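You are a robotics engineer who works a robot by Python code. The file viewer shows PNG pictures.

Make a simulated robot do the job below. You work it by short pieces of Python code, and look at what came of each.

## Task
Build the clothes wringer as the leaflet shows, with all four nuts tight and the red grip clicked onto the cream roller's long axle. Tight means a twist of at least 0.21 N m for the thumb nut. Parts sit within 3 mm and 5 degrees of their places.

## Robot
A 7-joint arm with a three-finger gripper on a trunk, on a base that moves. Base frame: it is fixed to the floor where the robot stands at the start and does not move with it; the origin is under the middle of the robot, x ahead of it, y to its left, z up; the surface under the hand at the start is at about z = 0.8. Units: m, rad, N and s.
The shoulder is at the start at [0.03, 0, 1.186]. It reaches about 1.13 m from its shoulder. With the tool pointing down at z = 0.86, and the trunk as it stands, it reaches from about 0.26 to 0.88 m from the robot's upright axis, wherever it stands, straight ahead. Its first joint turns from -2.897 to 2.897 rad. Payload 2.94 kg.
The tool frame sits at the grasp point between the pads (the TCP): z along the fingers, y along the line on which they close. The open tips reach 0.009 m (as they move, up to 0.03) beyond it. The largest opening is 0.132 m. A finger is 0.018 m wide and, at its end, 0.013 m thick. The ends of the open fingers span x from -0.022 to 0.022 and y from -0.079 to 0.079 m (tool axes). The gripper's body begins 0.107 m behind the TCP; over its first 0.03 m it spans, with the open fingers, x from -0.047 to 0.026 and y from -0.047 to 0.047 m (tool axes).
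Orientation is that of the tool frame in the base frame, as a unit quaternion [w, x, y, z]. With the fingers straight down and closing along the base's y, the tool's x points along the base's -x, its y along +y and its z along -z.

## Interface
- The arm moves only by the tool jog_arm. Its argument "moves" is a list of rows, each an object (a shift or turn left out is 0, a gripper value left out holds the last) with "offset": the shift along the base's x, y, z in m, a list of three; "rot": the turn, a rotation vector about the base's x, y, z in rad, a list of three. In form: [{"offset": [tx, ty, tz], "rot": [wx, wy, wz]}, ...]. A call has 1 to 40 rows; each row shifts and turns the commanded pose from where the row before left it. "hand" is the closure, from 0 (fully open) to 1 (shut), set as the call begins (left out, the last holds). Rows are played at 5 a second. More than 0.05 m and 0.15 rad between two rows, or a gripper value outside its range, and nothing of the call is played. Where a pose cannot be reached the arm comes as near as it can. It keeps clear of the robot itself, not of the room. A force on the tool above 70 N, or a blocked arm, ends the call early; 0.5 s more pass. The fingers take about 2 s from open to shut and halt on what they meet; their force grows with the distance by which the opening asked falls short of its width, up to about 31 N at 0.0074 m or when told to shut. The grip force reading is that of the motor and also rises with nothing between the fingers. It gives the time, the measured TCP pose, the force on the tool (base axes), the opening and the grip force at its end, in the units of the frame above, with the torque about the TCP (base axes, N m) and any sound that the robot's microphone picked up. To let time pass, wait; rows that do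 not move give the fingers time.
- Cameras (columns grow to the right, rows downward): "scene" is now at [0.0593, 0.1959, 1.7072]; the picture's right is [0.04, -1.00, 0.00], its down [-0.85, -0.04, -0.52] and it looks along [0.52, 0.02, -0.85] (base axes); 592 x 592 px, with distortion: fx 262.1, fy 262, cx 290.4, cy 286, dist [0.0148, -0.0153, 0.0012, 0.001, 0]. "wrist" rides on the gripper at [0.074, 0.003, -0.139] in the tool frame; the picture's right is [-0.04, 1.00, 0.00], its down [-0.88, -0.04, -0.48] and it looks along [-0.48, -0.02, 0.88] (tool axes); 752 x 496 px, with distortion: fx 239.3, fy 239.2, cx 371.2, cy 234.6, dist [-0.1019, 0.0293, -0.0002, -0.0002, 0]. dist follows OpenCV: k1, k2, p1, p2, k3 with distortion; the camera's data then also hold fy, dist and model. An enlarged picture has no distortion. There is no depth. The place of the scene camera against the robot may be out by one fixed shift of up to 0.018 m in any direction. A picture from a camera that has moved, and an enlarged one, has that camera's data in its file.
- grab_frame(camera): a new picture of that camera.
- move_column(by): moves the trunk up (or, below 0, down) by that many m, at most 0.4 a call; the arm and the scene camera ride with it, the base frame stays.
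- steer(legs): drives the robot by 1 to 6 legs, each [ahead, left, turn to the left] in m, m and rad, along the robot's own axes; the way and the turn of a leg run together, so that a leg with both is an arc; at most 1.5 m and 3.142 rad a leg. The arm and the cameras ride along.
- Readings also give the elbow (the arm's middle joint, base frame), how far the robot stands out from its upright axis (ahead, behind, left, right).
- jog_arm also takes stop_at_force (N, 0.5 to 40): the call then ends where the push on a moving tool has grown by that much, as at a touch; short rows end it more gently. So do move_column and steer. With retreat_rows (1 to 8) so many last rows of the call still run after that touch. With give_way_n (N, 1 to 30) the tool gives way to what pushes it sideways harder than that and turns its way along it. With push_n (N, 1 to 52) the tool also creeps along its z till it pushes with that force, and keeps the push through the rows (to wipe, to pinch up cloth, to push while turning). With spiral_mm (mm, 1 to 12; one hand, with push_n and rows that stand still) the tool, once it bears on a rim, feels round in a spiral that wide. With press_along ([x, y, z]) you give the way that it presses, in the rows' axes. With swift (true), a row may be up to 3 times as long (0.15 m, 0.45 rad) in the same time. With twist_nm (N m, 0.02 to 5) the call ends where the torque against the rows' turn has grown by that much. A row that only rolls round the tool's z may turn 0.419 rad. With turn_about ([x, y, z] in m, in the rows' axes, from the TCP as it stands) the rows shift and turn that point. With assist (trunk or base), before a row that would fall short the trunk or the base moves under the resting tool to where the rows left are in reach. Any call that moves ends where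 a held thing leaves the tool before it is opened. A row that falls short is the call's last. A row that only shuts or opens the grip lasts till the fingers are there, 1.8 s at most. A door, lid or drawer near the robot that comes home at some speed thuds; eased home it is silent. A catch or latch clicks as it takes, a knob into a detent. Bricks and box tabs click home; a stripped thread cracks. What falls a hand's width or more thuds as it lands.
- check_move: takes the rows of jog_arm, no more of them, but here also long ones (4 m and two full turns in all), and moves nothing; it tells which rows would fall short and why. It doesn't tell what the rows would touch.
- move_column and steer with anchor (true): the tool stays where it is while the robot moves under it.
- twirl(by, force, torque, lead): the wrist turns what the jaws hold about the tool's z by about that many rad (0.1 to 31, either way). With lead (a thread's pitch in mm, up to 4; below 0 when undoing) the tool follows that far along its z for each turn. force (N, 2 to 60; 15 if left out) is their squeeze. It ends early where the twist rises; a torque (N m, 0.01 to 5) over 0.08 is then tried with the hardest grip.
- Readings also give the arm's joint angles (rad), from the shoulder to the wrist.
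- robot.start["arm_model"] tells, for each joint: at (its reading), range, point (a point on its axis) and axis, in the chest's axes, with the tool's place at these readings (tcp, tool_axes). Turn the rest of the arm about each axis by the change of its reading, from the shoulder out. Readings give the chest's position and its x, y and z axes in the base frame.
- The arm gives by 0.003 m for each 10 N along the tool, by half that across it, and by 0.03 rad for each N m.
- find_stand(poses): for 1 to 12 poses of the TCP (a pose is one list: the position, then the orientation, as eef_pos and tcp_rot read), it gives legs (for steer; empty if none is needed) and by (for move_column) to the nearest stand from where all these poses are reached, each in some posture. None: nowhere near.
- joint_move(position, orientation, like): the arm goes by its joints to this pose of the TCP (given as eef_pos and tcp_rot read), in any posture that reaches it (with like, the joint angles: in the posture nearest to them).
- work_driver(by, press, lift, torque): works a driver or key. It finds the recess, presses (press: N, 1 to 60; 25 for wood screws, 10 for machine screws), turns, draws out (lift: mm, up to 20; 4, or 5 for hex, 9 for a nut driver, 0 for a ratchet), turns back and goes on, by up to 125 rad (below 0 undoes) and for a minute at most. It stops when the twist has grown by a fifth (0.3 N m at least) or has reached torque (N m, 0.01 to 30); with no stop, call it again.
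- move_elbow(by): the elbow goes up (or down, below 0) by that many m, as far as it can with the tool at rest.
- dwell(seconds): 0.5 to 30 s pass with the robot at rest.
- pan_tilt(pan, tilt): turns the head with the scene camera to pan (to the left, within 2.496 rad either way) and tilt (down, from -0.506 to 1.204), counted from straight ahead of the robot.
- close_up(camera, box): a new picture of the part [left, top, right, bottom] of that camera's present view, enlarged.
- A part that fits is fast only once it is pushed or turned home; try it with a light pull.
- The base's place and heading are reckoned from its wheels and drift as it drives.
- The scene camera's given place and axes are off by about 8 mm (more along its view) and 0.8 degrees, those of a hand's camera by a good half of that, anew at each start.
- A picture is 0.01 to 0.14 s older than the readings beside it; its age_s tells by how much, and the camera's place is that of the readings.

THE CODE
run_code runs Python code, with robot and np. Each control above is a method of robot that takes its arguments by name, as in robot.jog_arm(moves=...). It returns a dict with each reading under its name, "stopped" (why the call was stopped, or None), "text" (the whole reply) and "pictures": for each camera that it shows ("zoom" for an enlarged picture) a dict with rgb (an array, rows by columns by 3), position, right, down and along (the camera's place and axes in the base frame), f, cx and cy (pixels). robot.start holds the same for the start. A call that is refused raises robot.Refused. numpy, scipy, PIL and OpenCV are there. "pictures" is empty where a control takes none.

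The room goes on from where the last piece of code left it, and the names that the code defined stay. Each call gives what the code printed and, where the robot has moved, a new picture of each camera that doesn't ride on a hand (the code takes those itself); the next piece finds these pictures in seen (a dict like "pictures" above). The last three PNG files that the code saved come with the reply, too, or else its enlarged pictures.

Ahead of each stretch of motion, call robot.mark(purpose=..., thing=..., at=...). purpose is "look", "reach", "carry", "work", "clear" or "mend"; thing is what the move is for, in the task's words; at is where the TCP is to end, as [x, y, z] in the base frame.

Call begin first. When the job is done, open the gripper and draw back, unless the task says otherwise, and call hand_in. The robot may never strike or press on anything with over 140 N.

Request:
begin()

```text
The code runs in /workdir/runs/start0.
clock: 0.0
eef_pos: [0.4927, 0.0739, 1.1432]
tcp_rot: [-0.001, 0.0, 1.0, -0.002]
contact_force: [0.6, -0.4, 0.3]
moment: [-0.02, -0.01, 0.01]
grip_width: 0.1322
grasp_force: 0.0
joint angles: [-0.157, -0.026, 0.325, 1.871, 0.0, 0.97, 0.157]
elbow: [0.128, 0.016, 1.6102]
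trunk travel left (down, up): [-0.25, 0.29]
robot x, y, heading: [0.004, 0.0013, -0.004]
stands out: [0.549, 0.27, 0.276, 0.27]
chest position: [0.0036, 0.0025, 1.1853]
chest axes: [[1.0, 0.0, -0.0034], [0.0, 1.0, -0.0014], [0.0034, 0.0014, 1.0]]
head pan, tilt: [0.042, 1.018]
at 0 s; pictures: scene
```

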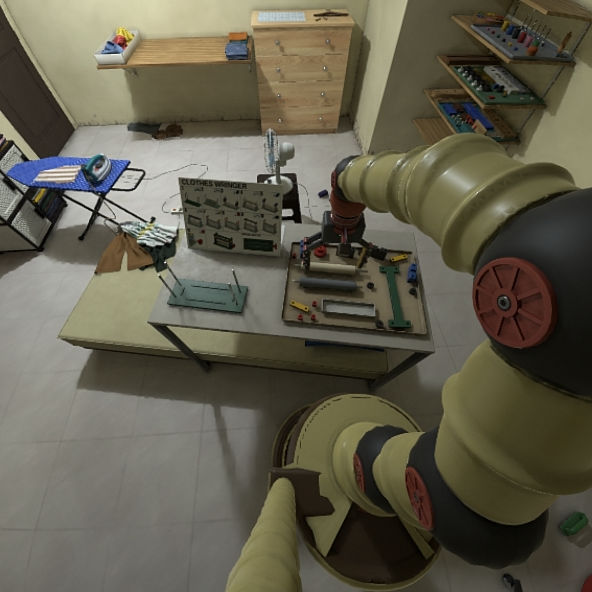

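```python
import os, json
from PIL import Image
print(robot.start.keys())
print(robot.start['text'])
print(robot.start['arm_model'])
def save(p,name,scale=1):
    im=Image.fromarray(np.asarray(p['rgb']).astype(np.uint8))
    if scale!=1: im=im.resize((int(im.width*scale),int(im.height*scale)),Image.LANCZOS)
    im.save(name)
r=robot.close_up(camera='scene',box=[175,170,290,265])
print(r.keys(), r['text'])
p=r['pictures']['zoom']; print({k:v for k,v in p.items() if k!='rgb'}, p['rgb'].shape)
save(p,'leaf.png')
r=robot.close_up(camera='scene',box=[275,220,435,345]); save(r['pictures']['zoom'],'tray.png')
r=robot.grab_frame(camera='wrist'); save(r['pictures']['wrist'],'wrist.png')
```

```text
dict_keys(['stopped', 'text', 'clock', 'eef_pos', 'tcp_rot', 'contact_force', 'moment', 'grip_width', 'grasp_force', 'joint angles', 'elbow', 'trunk travel left (down, up)', 'robot x, y, heading', 'stands out', 'chest position', 'chest axes', 'head pan, tilt', 'pictures', 'arm_model'])
clock: 0.0
eef_pos: [0.4927, 0.0739, 1.1432]
tcp_rot: [-0.001, 0.0, 1.0, -0.002]
contact_force: [0.6, -0.4, 0.3]
moment: [-0.02, -0.01, 0.01]
grip_width: 0.1322
grasp_force: 0.0
joint angles: [-0.157, -0.026, 0.325, 1.871, 0.0, 0.97, 0.157]
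elbow: [0.128, 0.016, 1.6102]
trunk travel left (down, up): [-0.25, 0.29]
robot x, y, heading: [0.004, 0.0013, -0.004]
stands out: [0.549, 0.27, 0.276, 0.27]
chest position: [0.0036, 0.0025, 1.1853]
chest axes: [[1.0, 0.0, -0.0034], [0.0, 1.0, -0.0014], [0.0034, 0.0014, 1.0]]
head pan, tilt: [0.042, 1.018]
{'at': [-0.15656, -0.02635, 0.32376, 1.87047, 0.0, 0.9711, 0.15638], 'range': [[-2.86234, 2.86234], [-1.46608, 2.05949], [-0.45379, 1.65806], [0.03491, 2.56563], [-2.86234, 2.86234], [-2.00713, 2.00713], [-3.00197, 3.00197]], 'point': [[0.0266, -0.0014, -0.1768], [0.026, -0.0017, 0.0012], [0.0194, -0.0029, 0.2247], [0.1227, 0.0132, 0.4266], [0.2539, 0.0339, 0.3872], [0.4837, 0.0703, 0.2302], [0.4841, 0.0705, 0.1602]], 'axis': [[0.0034, 0.0014, -1.0], [-0.1559, 0.9878, 0.0009], [-0.1559, 0.9878, 0.0009], [-0.1559, 0.9878, 0.0009], [0.8187, 0.1297, -0.5594], [-0.1558, 0.9878, 0.0009], [0.0058, 0.0018, -1.0]], 'slides': [False, False, False, False, False, False, False], 'tcp': [0.4852, 0.0708, -0.0378], 'tool_axes': [[-1.0, 0.0, -0.0058], [0.0, 1.0, 0.0018], [0.0058, 0.0018, -1.0]]}
dict_keys(['stopped', 'text', '5.15 times; it has an f, cx and cy of its own', 'pictures']) 5.15 times; it has an f, cx and cy of its own
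{'position': array([0.0593, 0.1959, 1.7072]), 'right': array([ 0.0415, -0.9991,  0.0013]), 'down': array([-0.8515, -0.036 , -0.5231]), 'along': array([ 0.5227,  0.0206, -0.8523]), 'f': 1350.6, 'cx': 594.1, 'cy': 648.9, 'age_s': 0.031} (592, 592, 3)
at 0 s; pictures: leaf.png, tray.png, wrist.png
```

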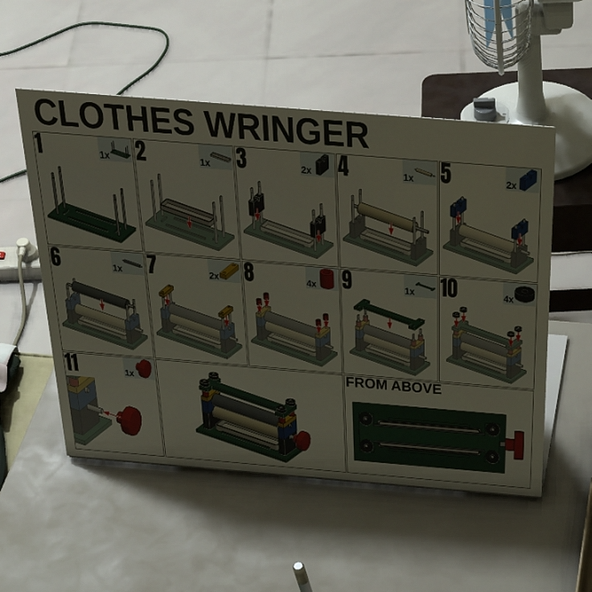

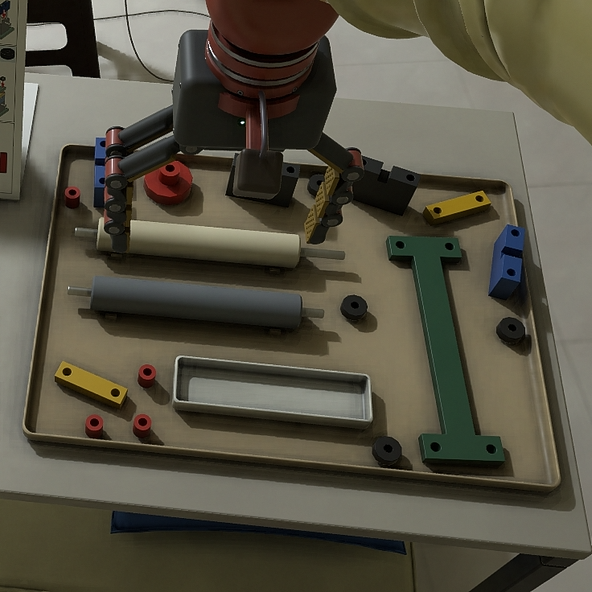

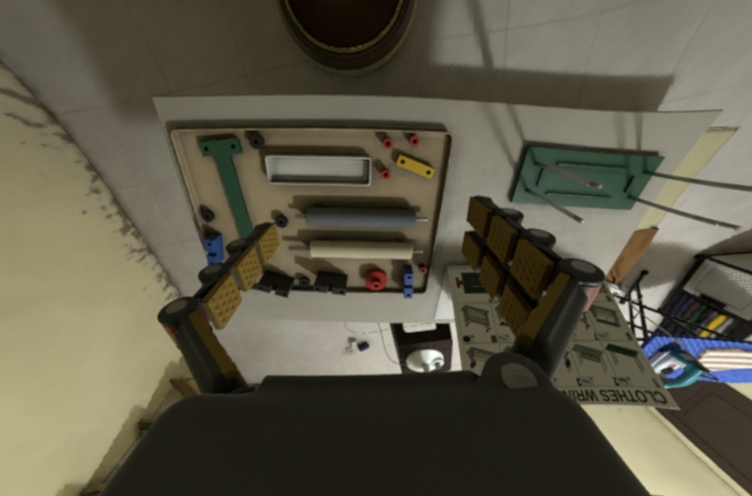

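```python
def zoom(cam,box,name,scale=1):
    r=robot.close_up(camera=cam,box=[float(b) for b in box]); p=r['pictures']['zoom']; save(p,name,scale); return p
zoom('scene',[180,192,230,242],'l1.png',1.7)
zoom('scene',[218,194,268,244],'l2.png',1.7)
zoom('scene',[235,196,285,246],'l3.png',1.7)
```

```text
at 0 s; pictures: l1.png, l2.png, l3.png
```

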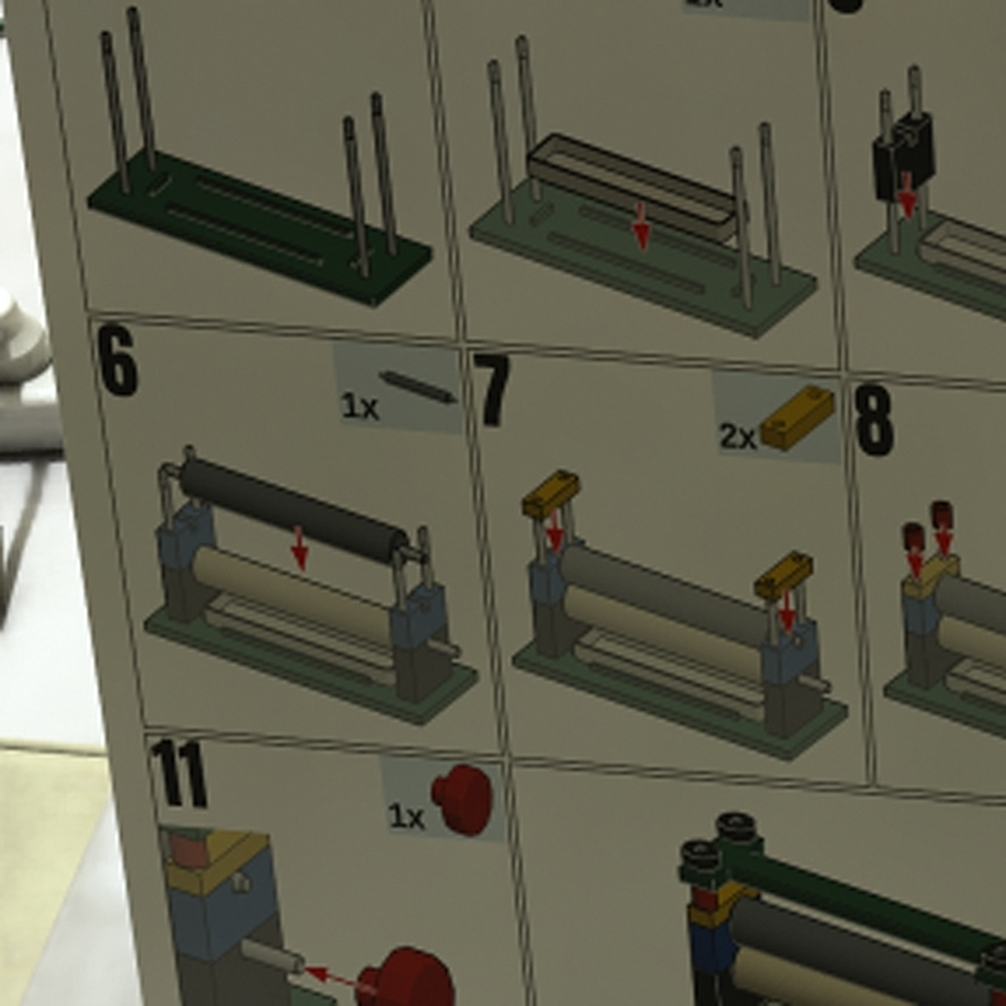

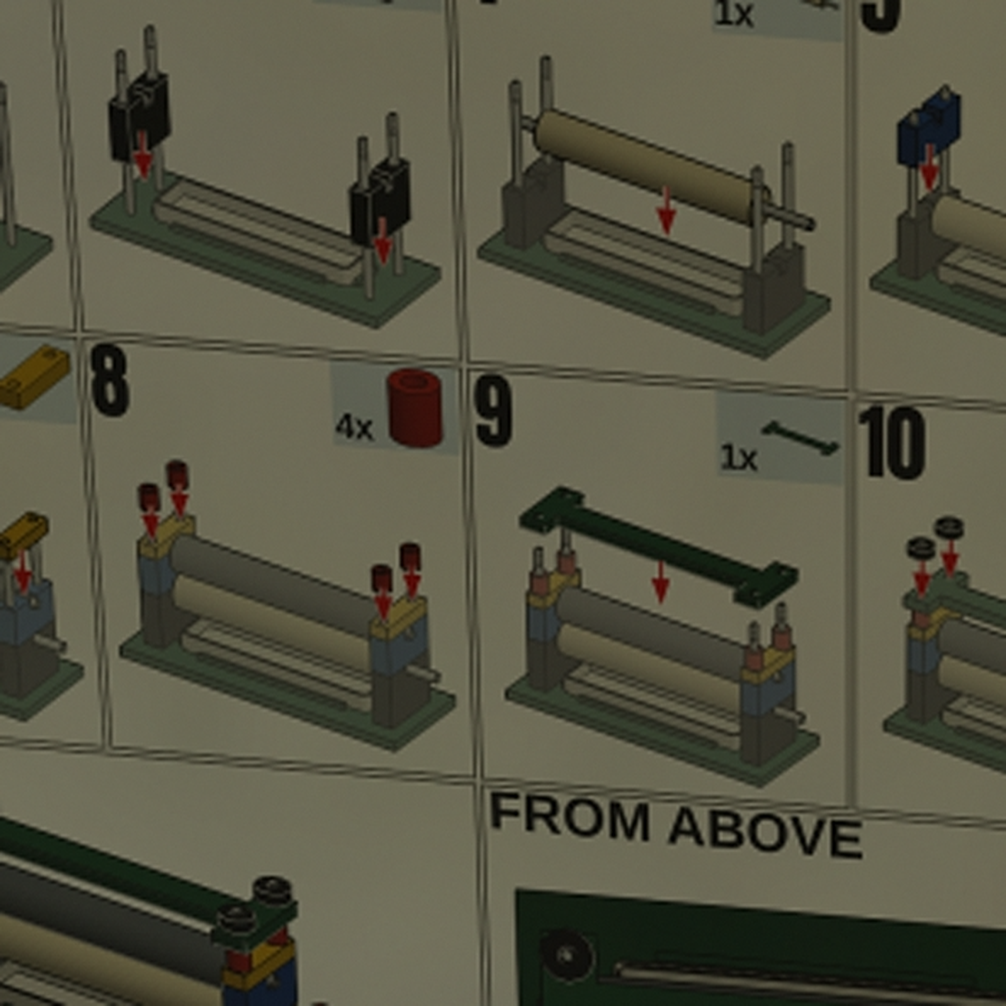

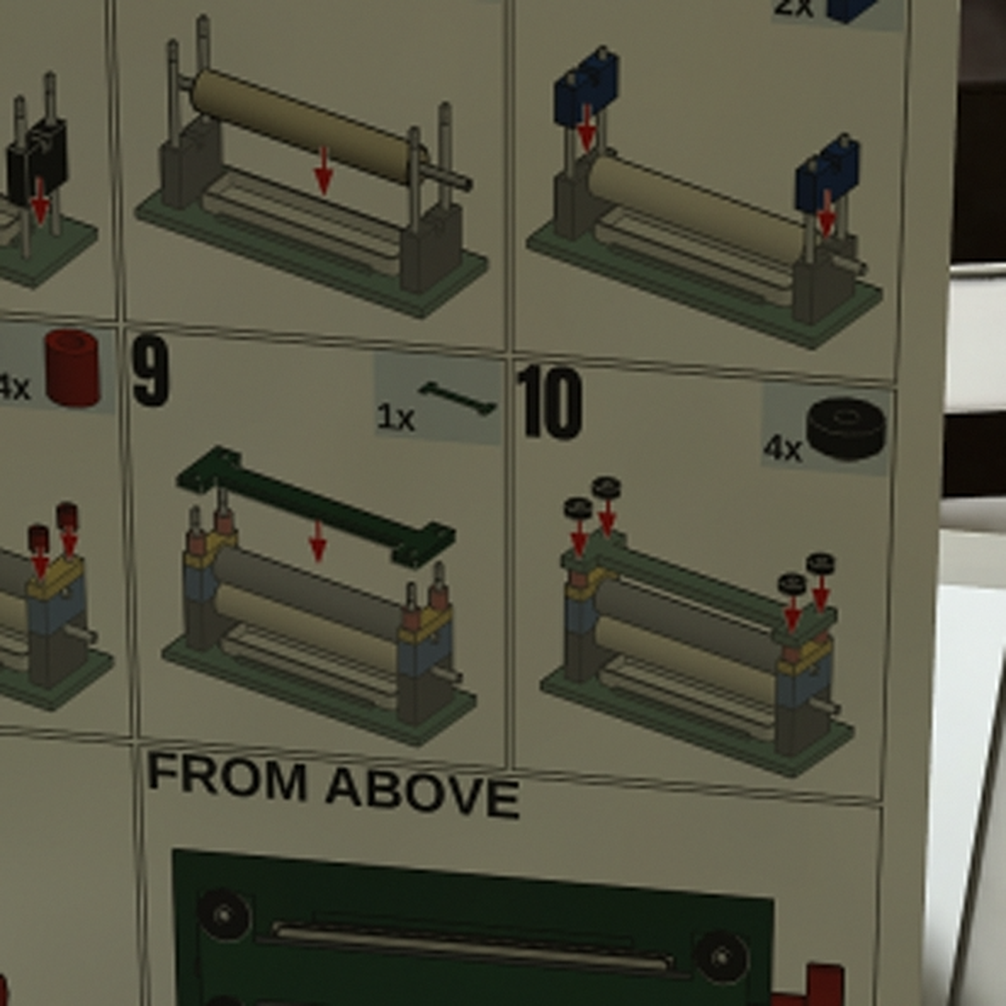

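```python
zoom('scene',[186,222,236,272],'l1.png',1.7)
zoom('scene',[232,222,282,272],'l2.png',1.7)
zoom('scene',[155,245,255,345],'l3.png',1.7)
```

```text
at 0 s; pictures: l1.png, l2.png, l3.png
```

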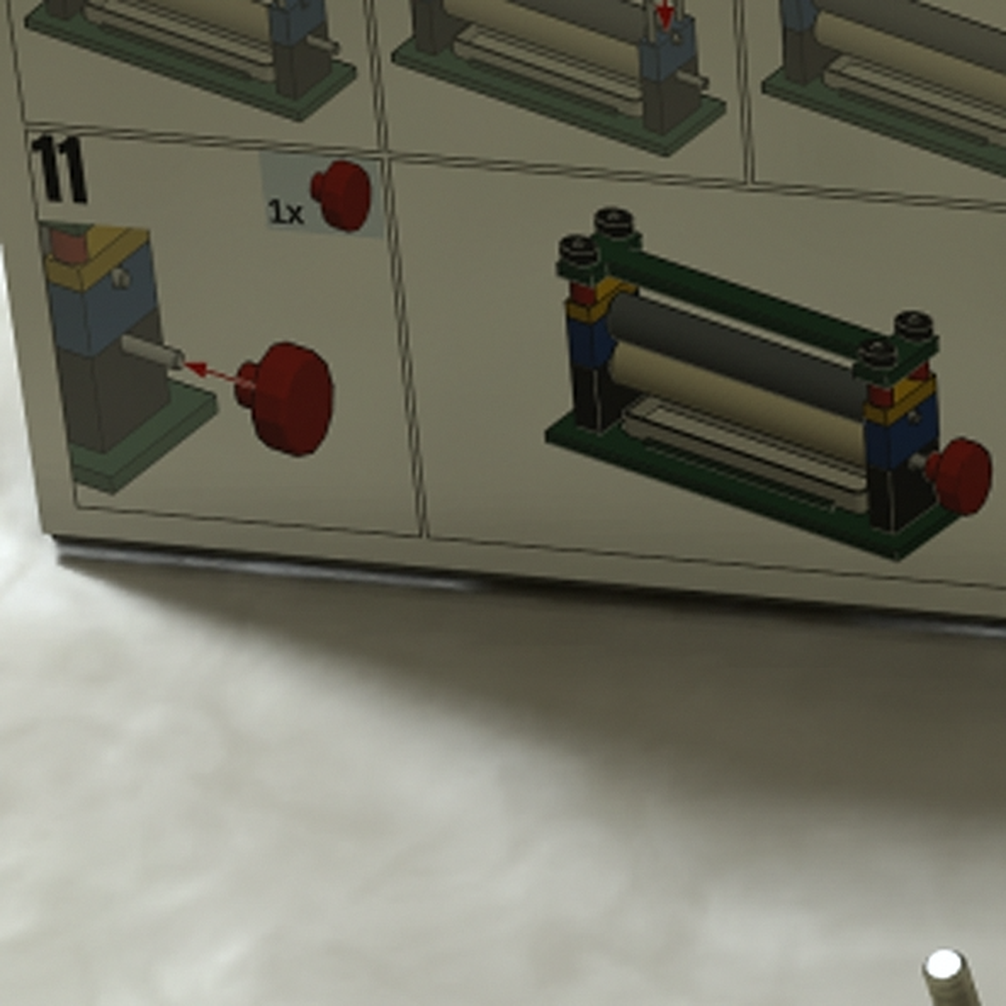

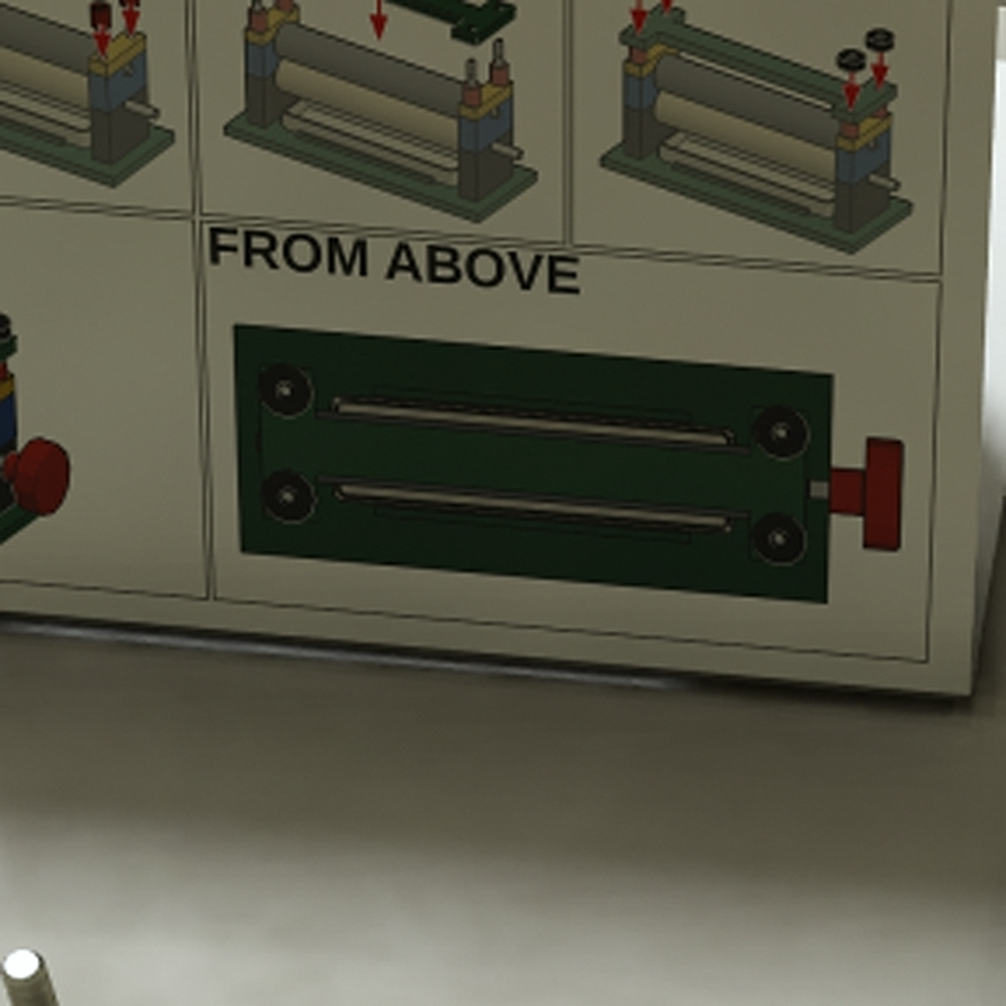

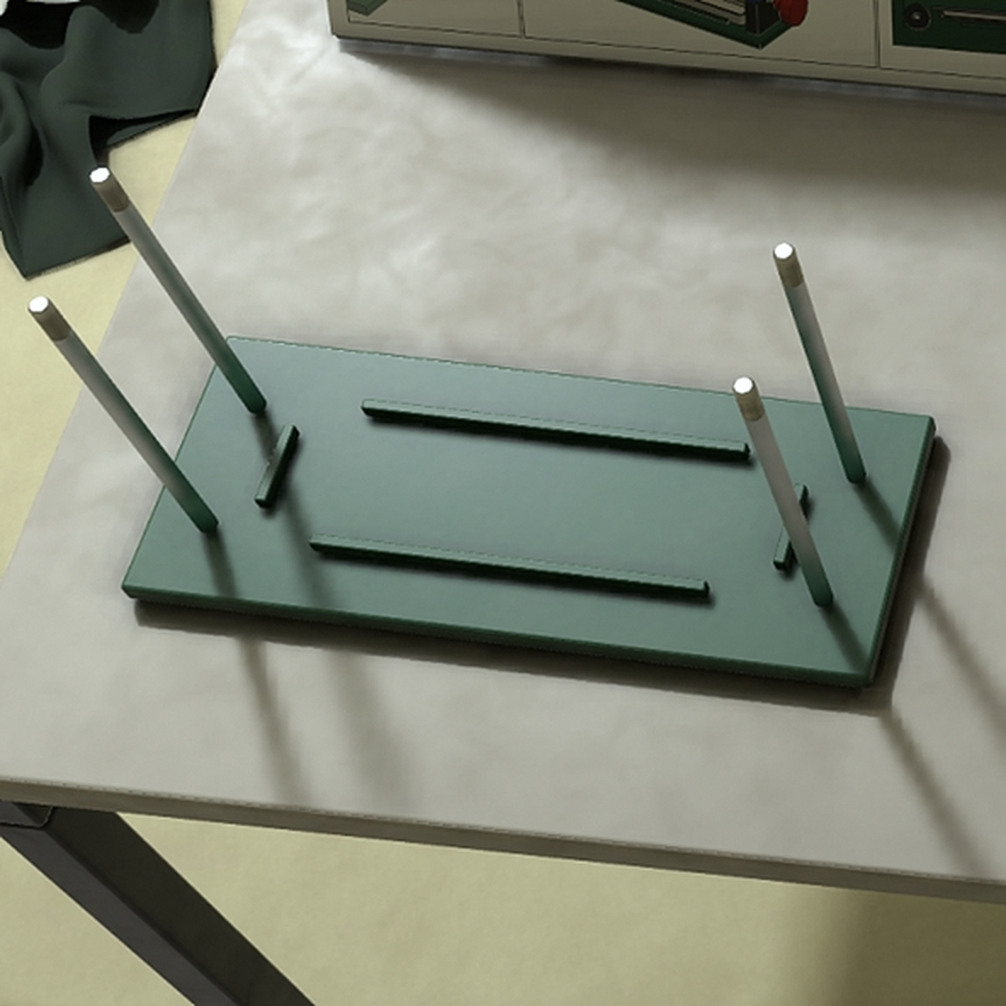

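```python
zoom('scene',[280,235,360,315],'l1.png',1.7)
zoom('scene',[350,235,430,315],'l2.png',1.7)
zoom('scene',[280,275,360,355],'l3.png',1.7)
```

```text
at 0 s; pictures: l1.png, l2.png, l3.png
```

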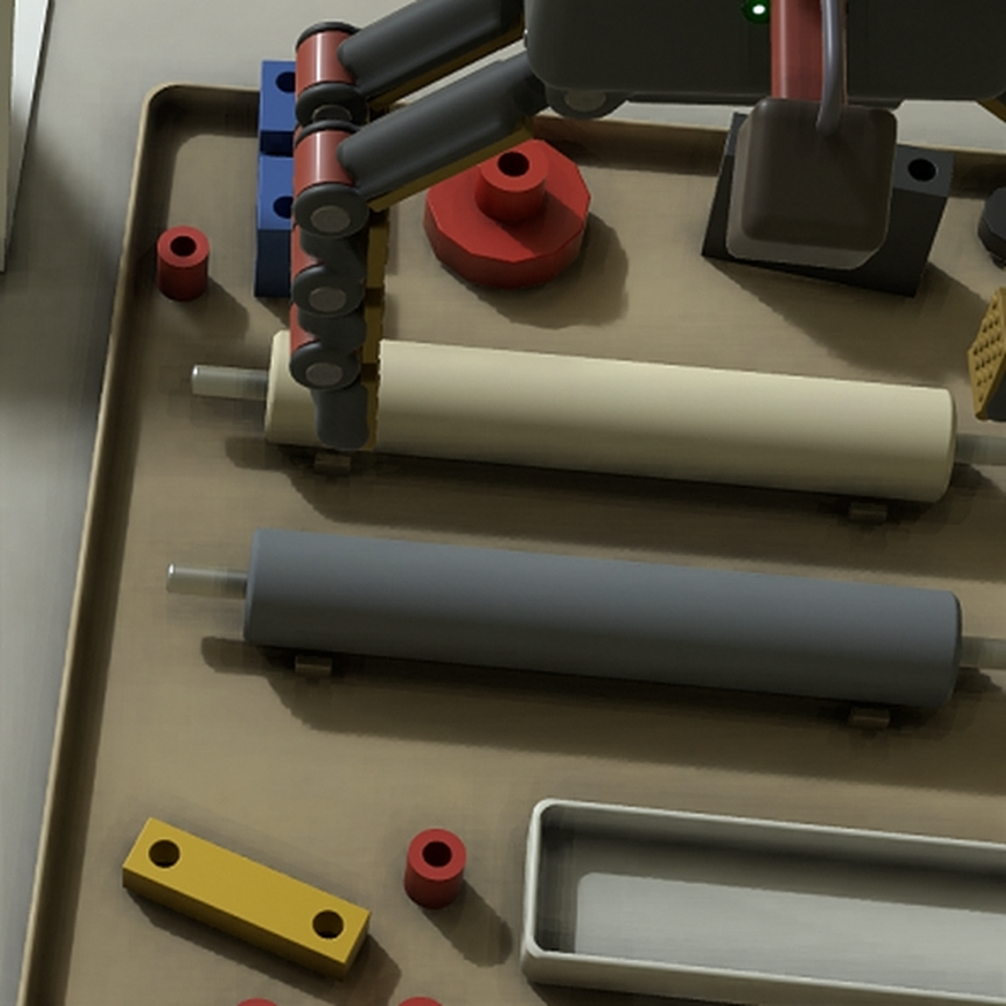

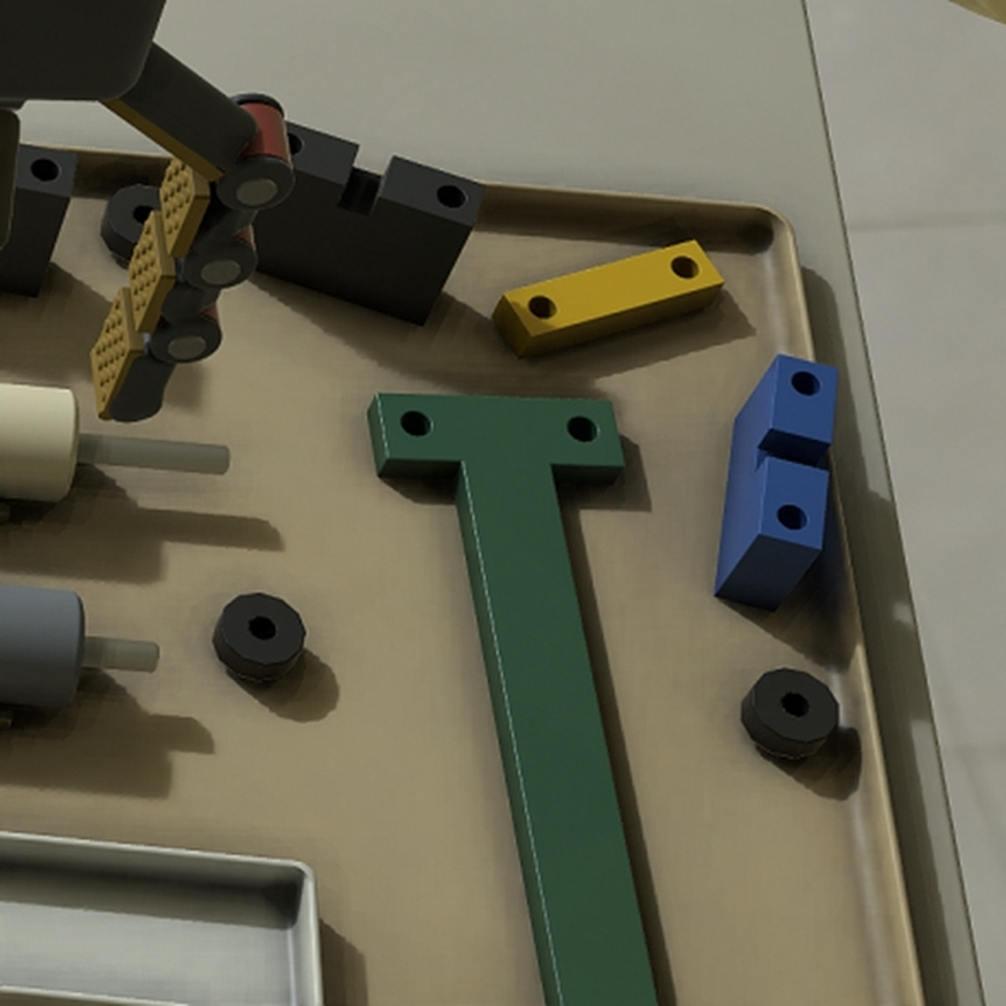

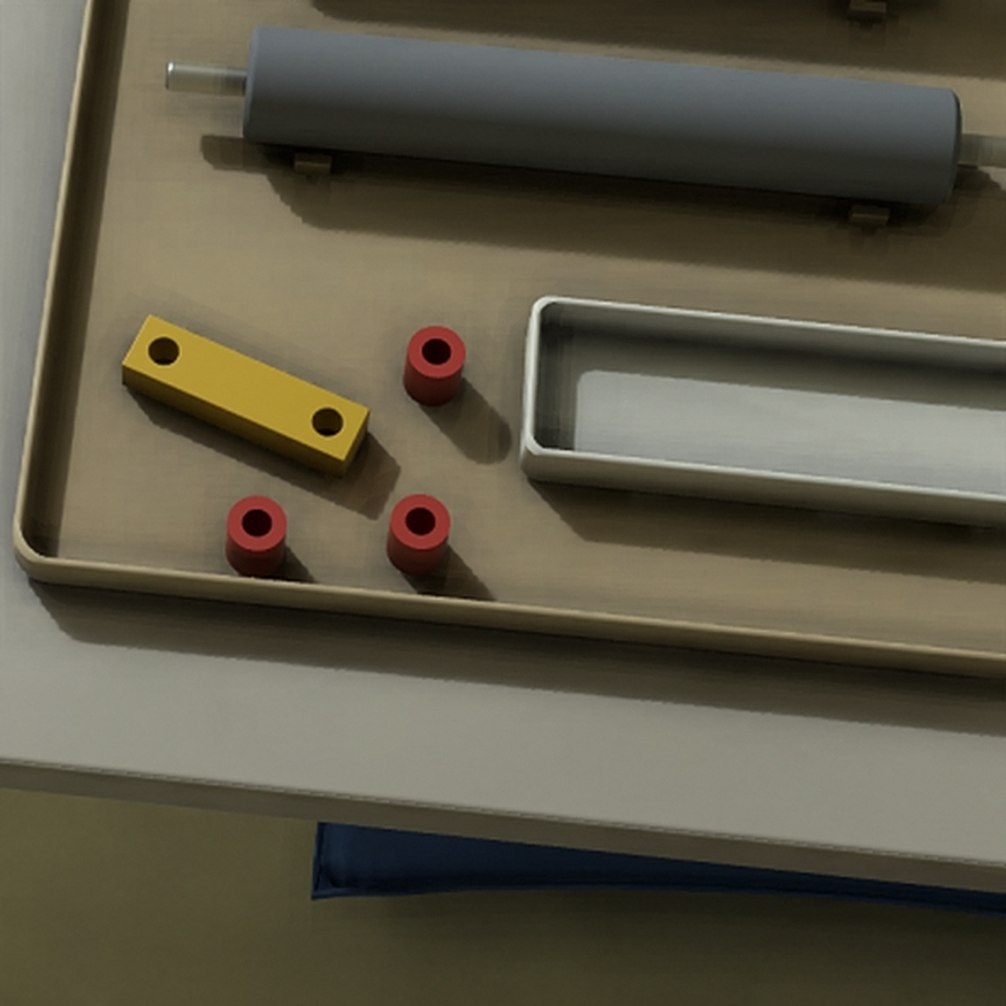

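```python
p=zoom('wrist',[160,100,470,330],'l1.png',1.5); print({k:v for k,v in p.items() if k!='rgb'}, p['rgb'].shape)
zoom('wrist',[490,100,750,270],'l2.png',1.5)
zoom('wrist',[250,240,440,320],'l3.png',1.5)
```

```text
{'position': array([0.419 , 0.0774, 1.2817]), 'right': array([4.240e-02, 9.991e-01, 4.000e-04]), 'down': array([ 0.879 , -0.0374,  0.4753]), 'along': array([ 0.4748, -0.0198, -0.8798]), 'f': 475.7, 'cx': 501.7, 'cy': 291.5, 'age_s': 0.031} (497, 752, 3)
at 0 s; pictures: l1.png, l2.png, l3.png
```

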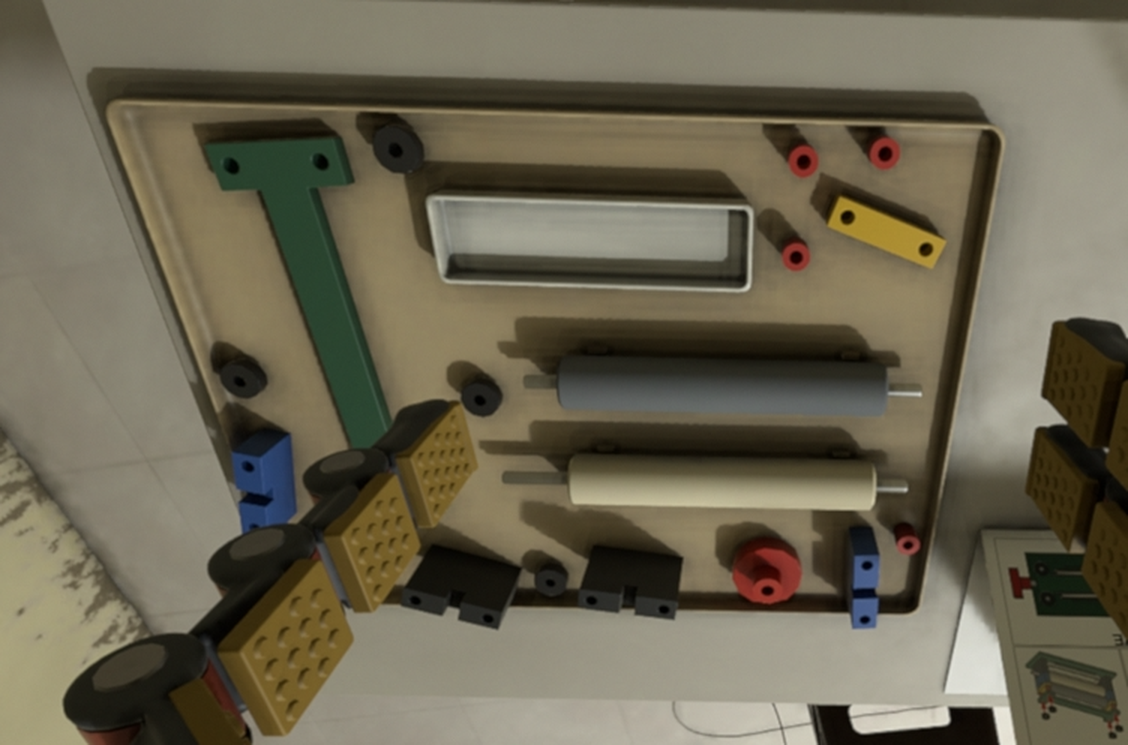

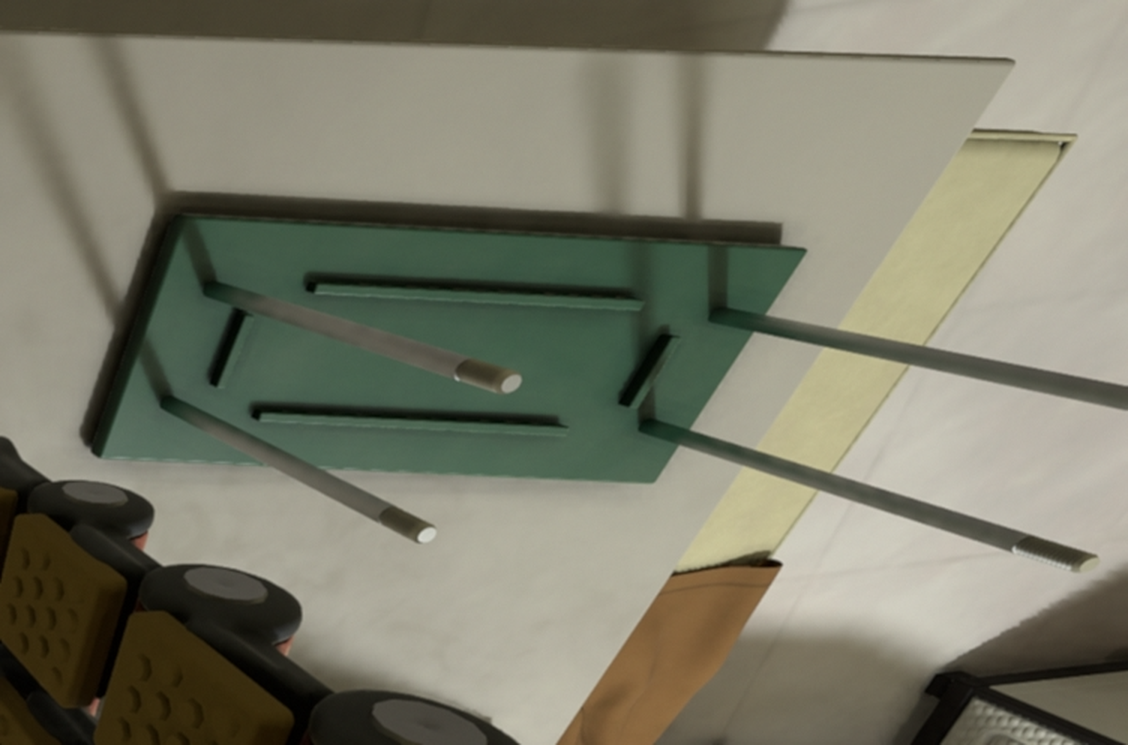

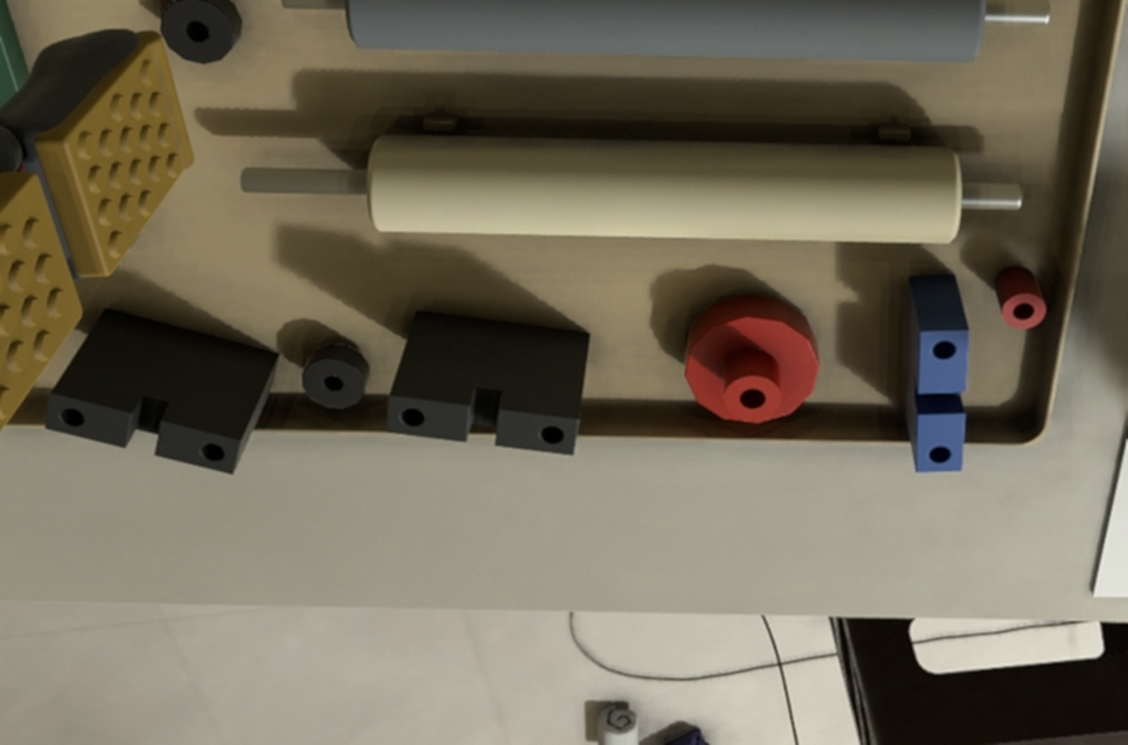

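```python
import time, cv2, pickle
from scipy.spatial.transform import Rotation as Rot
from scipy.optimize import least_squares
from PIL import ImageDraw
np.set_printoptions(precision=4,suppress=True,linewidth=160)
s0=robot.grab_frame(camera='scene'); w0=robot.grab_frame(camera='wrist')
print(w0['text']); print(w0.keys())
S0=s0['pictures']['scene']; W0=w0['pictures']['wrist']
for p in (S0,W0): print({k:v for k,v in p.items() if k!='rgb'})
def camR(p):
    R=np.c_[p['right'],p['down'],p['along']]; U,_,Vt=np.linalg.svd(R); return U@Vt
def Kof(p): return np.array([[p['f'],0,p['cx']],[0,p.get('fy',p['f']),p['cy']],[0,0,1.]])
def norm_xy(p,uv):
    uv=np.asarray(uv,float).reshape(-1,1,2)
    d=np.array(p['dist'],float) if 'dist' in p else np.zeros(5)
    return cv2.undistortPointsIter(uv,Kof(p),d,None,None,(cv2.TERM_CRITERIA_COUNT,50,0)).reshape(-1,2)
def ray0(p,uv):
    n=norm_xy(p,uv)[0]; d=camR(p)@np.r_[n,1]; return np.array(p['position']),d/np.linalg.norm(d)
def tri(rays):
    A=np.zeros((3,3));b=np.zeros(3)
    for o,d in rays:
        M=np.eye(3)-np.outer(d,d);A+=M;b+=M@o
    X=np.linalg.solve(A,b); return X,[np.linalg.norm(np.cross(X-o,d)) for o,d in rays]
def pz(box,cam): return robot.close_up(camera=cam,box=[float(b) for b in box])['pictures']['zoom']
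sb=pz([155,245,255,345],'scene'); wb=pz([490,100,750,270],'wrist')
sl=pz([280,275,360,355],'scene'); sr=pz([350,235,430,315],'scene'); wt=pz([160,100,470,330],'wrist')
def T(ps,a,pw,b,n):
    X,e=tri([ray0(ps,np.array(a)/1.7),ray0(pw,np.array(b)/1.5)]); print(n,X,np.round(e,4)); return X
T(sb,(743,385),wb,(511,382),'tip RN');T(sb,(784,251),wb,(427,534),'tip RF');T(sb,(99,176),wb,(1087,563),'tip LF')
T(sb,(823,600),wb,(212,290),'foot RN');T(sb,(856,477),wb,(168,403),'foot RF');T(sb,(258,407),wb,(647,426),'foot LF');T(sb,(208,526),wb,(717,316),'foot LN')
T(sl,(163,350),wt,(926,249),'yel a');T(sl,(327,421),wt,(848,217),'yel b');T(sl,(436,351),wt,(796,257),'sp1');T(sl,(256,522),wt,(885,153),'sp2');T(sl,(420,521),wt,(804,161),'sp3')
T(sr,(262,628),wt,(480,398),'nut');T(sr,(795,705),wt,(240,380),'nut');T(sr,(791,517),wt,(248,467),'blue');T(sr,(451,196),wt,(414,601),'black')
```

```text
taken
dict_keys(['stopped', 'text', 'taken', 'pictures'])
{'position': array([0.0593, 0.1959, 1.7072]), 'right': array([ 0.0415, -0.9991,  0.0013]), 'down': array([-0.8515, -0.036 , -0.5231]), 'along': array([ 0.5227,  0.0206, -0.8523]), 'f': 262.1, 'cx': 290.4, 'cy': 286.0, 'fy': 262.0, 'dist': array([ 0.0148, -0.0153,  0.0012,  0.001 ,  0.    ]), 'model': 'radial', 'age_s': 0.031}
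{'position': array([0.419 , 0.0774, 1.2817]), 'right': array([0.0424, 0.9991, 0.0004]), 'down': array([ 0.879 , -0.0374,  0.4753]), 'along': array([ 0.4748, -0.0198, -0.8798]), 'f': 239.3, 'cx': 371.2, 'cy': 234.6, 'fy': 239.2, 'dist': array([-0.1019,  0.0293, -0.0002, -0.0002,  0.    ]), 'model': 'radial', 'age_s': 0.031}
tip RN [0.5294 0.4258 0.9465] [0.0013 0.0013]
tip RF [0.5884 0.4215 0.9443] [0.0026 0.0026]
tip LF [0.6051 0.6667 0.9541] [0.0038 0.0038]
foot RN [0.5313 0.4269 0.7805] [0.0006 0.0006]
foot RF [0.591  0.4233 0.7762] [0.0002 0.0002]
foot LF [0.6069 0.6684 0.7922] [0.0024 0.0024]
foot LN [0.5499 0.6731 0.7932] [0.0019 0.0019]
yel a [0.5522 0.201  0.7677] [0.0055 0.0055]
yel b [0.5267 0.1461 0.7721] [0.0074 0.0074]
sp1 [0.5529 0.1106 0.7725] [0.0083 0.0083]
sp2 [0.4843 0.1679 0.7858] [0.0076 0.0076]
sp3 [0.4863 0.1165 0.7881] [0.0087 0.0087]
nut [ 0.5988 -0.0942  0.8694] [0.0104 0.0104]
nut [ 0.5804 -0.2461  0.8673] [0.0083 0.0083]
blue [ 0.6244 -0.2387  0.9009] [0.0073 0.0073]
black [ 0.6739 -0.1199  0.9772] [0.0034 0.0034]
at 0 s; pictures: 021_zoom.png, 022_zoom.png, 023_zoom.png
```

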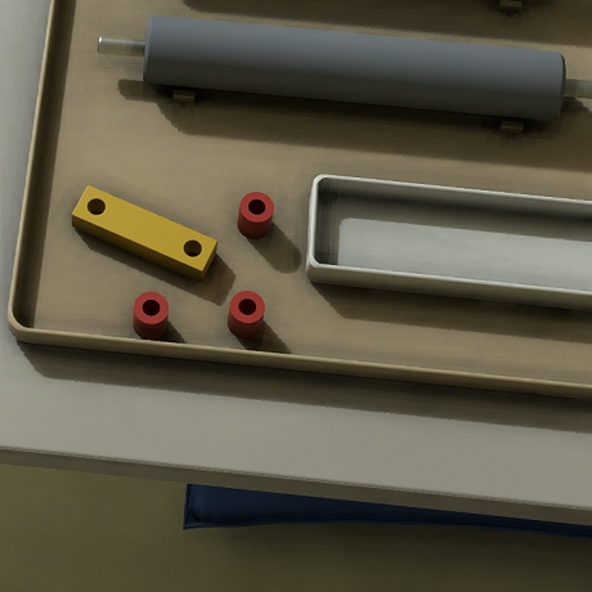

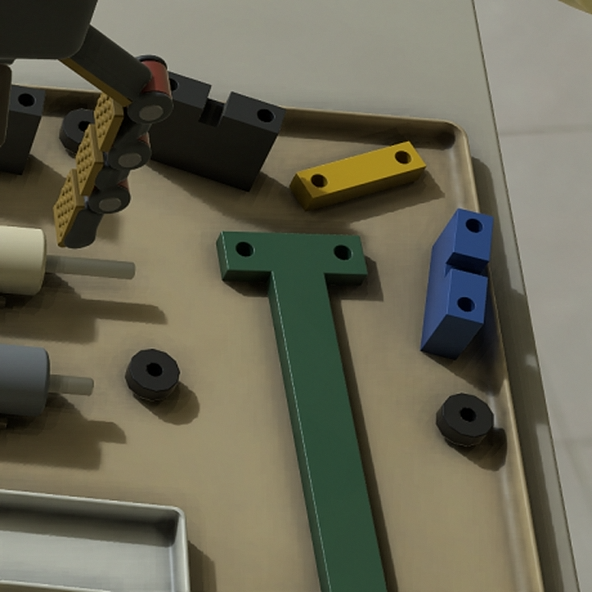

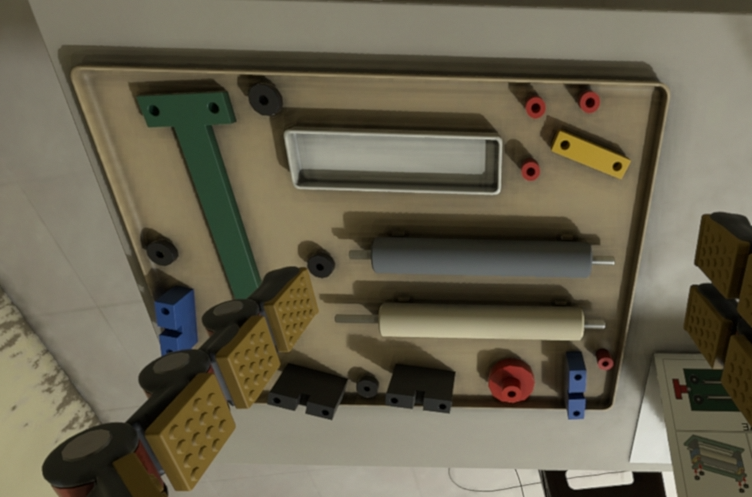

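```python
def onz(r,z): o,d=r; return o+d*(z-o[2])/d[2]
for n,a in dict(RN=(823,600),RF=(856,477),LF=(258,407),LN=(208,526)).items(): print(n,onz(ray0(sb,np.array(a)/1.7),0.81))
for n,a in dict(RN=(212,290),RF=(168,403),LF=(647,426),LN=(717,316)).items(): print(n,onz(ray0(wb,np.array(a)/1.5),0.81))
for n,(a,z) in dict(pan1=((428,196),.825),pan2=((752,204),.825),pan3=((748,290),.825),pan4=((441,282),.825),blueR=((248,467),.845),grip=((767,590),.84),nutR=((240,380),.815),blk=((414,601),.86),edge=((800,10),.8)).items(): print(n,onz(ray0(wt,np.array(a)/1.5),z))
q0=[0,0,1,0]
def quat(R): q=Rot.from_matrix(R).as_quat(); return [float(q[3]),float(q[0]),float(q[1]),float(q[2])]
R0=np.diag([-1.,1,-1])
def Ryaw(a): return Rot.from_rotvec([0,0,a]).as_matrix()@R0
e=np.array(robot.start['eef_pos'])
for tgt in ([0.58,0.67,1.08],[0.58,0.67,0.87],[0.61,0.67,1.0]):
    print(robot.check_move(moves=[{'offset':list(map(float,np.array(tgt)-e)),'rot':[0,0,0]}])['text'])
print(robot.find_stand(poses=[[0.58,0.68,1.08]+q0,[0.61,0.68,0.87]+q0,[0.72,-0.28,0.83]+q0,[0.72,-0.28,1.0]+q0,[0.48,0.17,0.83]+q0])['text'])
save(W0,'w.png')
```

```text
RN [0.5169 0.4199 0.81  ]
RF [0.5715 0.415  0.81  ]
LF [0.5935 0.658  0.81  ]
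LN [0.539  0.6633 0.81  ]
RN [0.5243 0.4059 0.81  ]
RF [0.5797 0.4004 0.81  ]
LF [0.6024 0.6492 0.81  ]
LN [0.5471 0.6544 0.81  ]
pan1 [ 0.4885 -0.1252  0.825 ]
pan2 [0.5017 0.0737 0.825 ]
pan3 [0.5559 0.0688 0.825 ]
pan4 [ 0.5421 -0.1306  0.825 ]
blueR [ 0.6635 -0.2921  0.845 ]
grip [0.7959 0.0731 0.84  ]
nutR [ 0.609  -0.2959  0.815 ]
blk [ 0.7781 -0.1974  0.86  ]
edge [0.3989 0.106  0.8   ]
would fall short: row 1 (row 1: the arm is stretched; short by 0.018 m and 0.0 rad; the last pose is in reach with the trunk moved by 0.15 m; with assist the robot looks for a place from which the rows are in reach)
every row is in reach
would fall short: row 1 (row 1: the arm is stretched; short by 0.028 m and 0.0 rad; no clear posture reaches the last pose from here; it does with the base 0.071 m ahead and 0.071 to the left; it does with the tool turned by [0.524, 0.0, 0.0] rad about the base axes; with assist the robot looks for a place from which the rows are in reach)
legs: [[0.15, 0.225, 0.0]]
by: 0.0
at 0 s; pictures: scene, w.png
```

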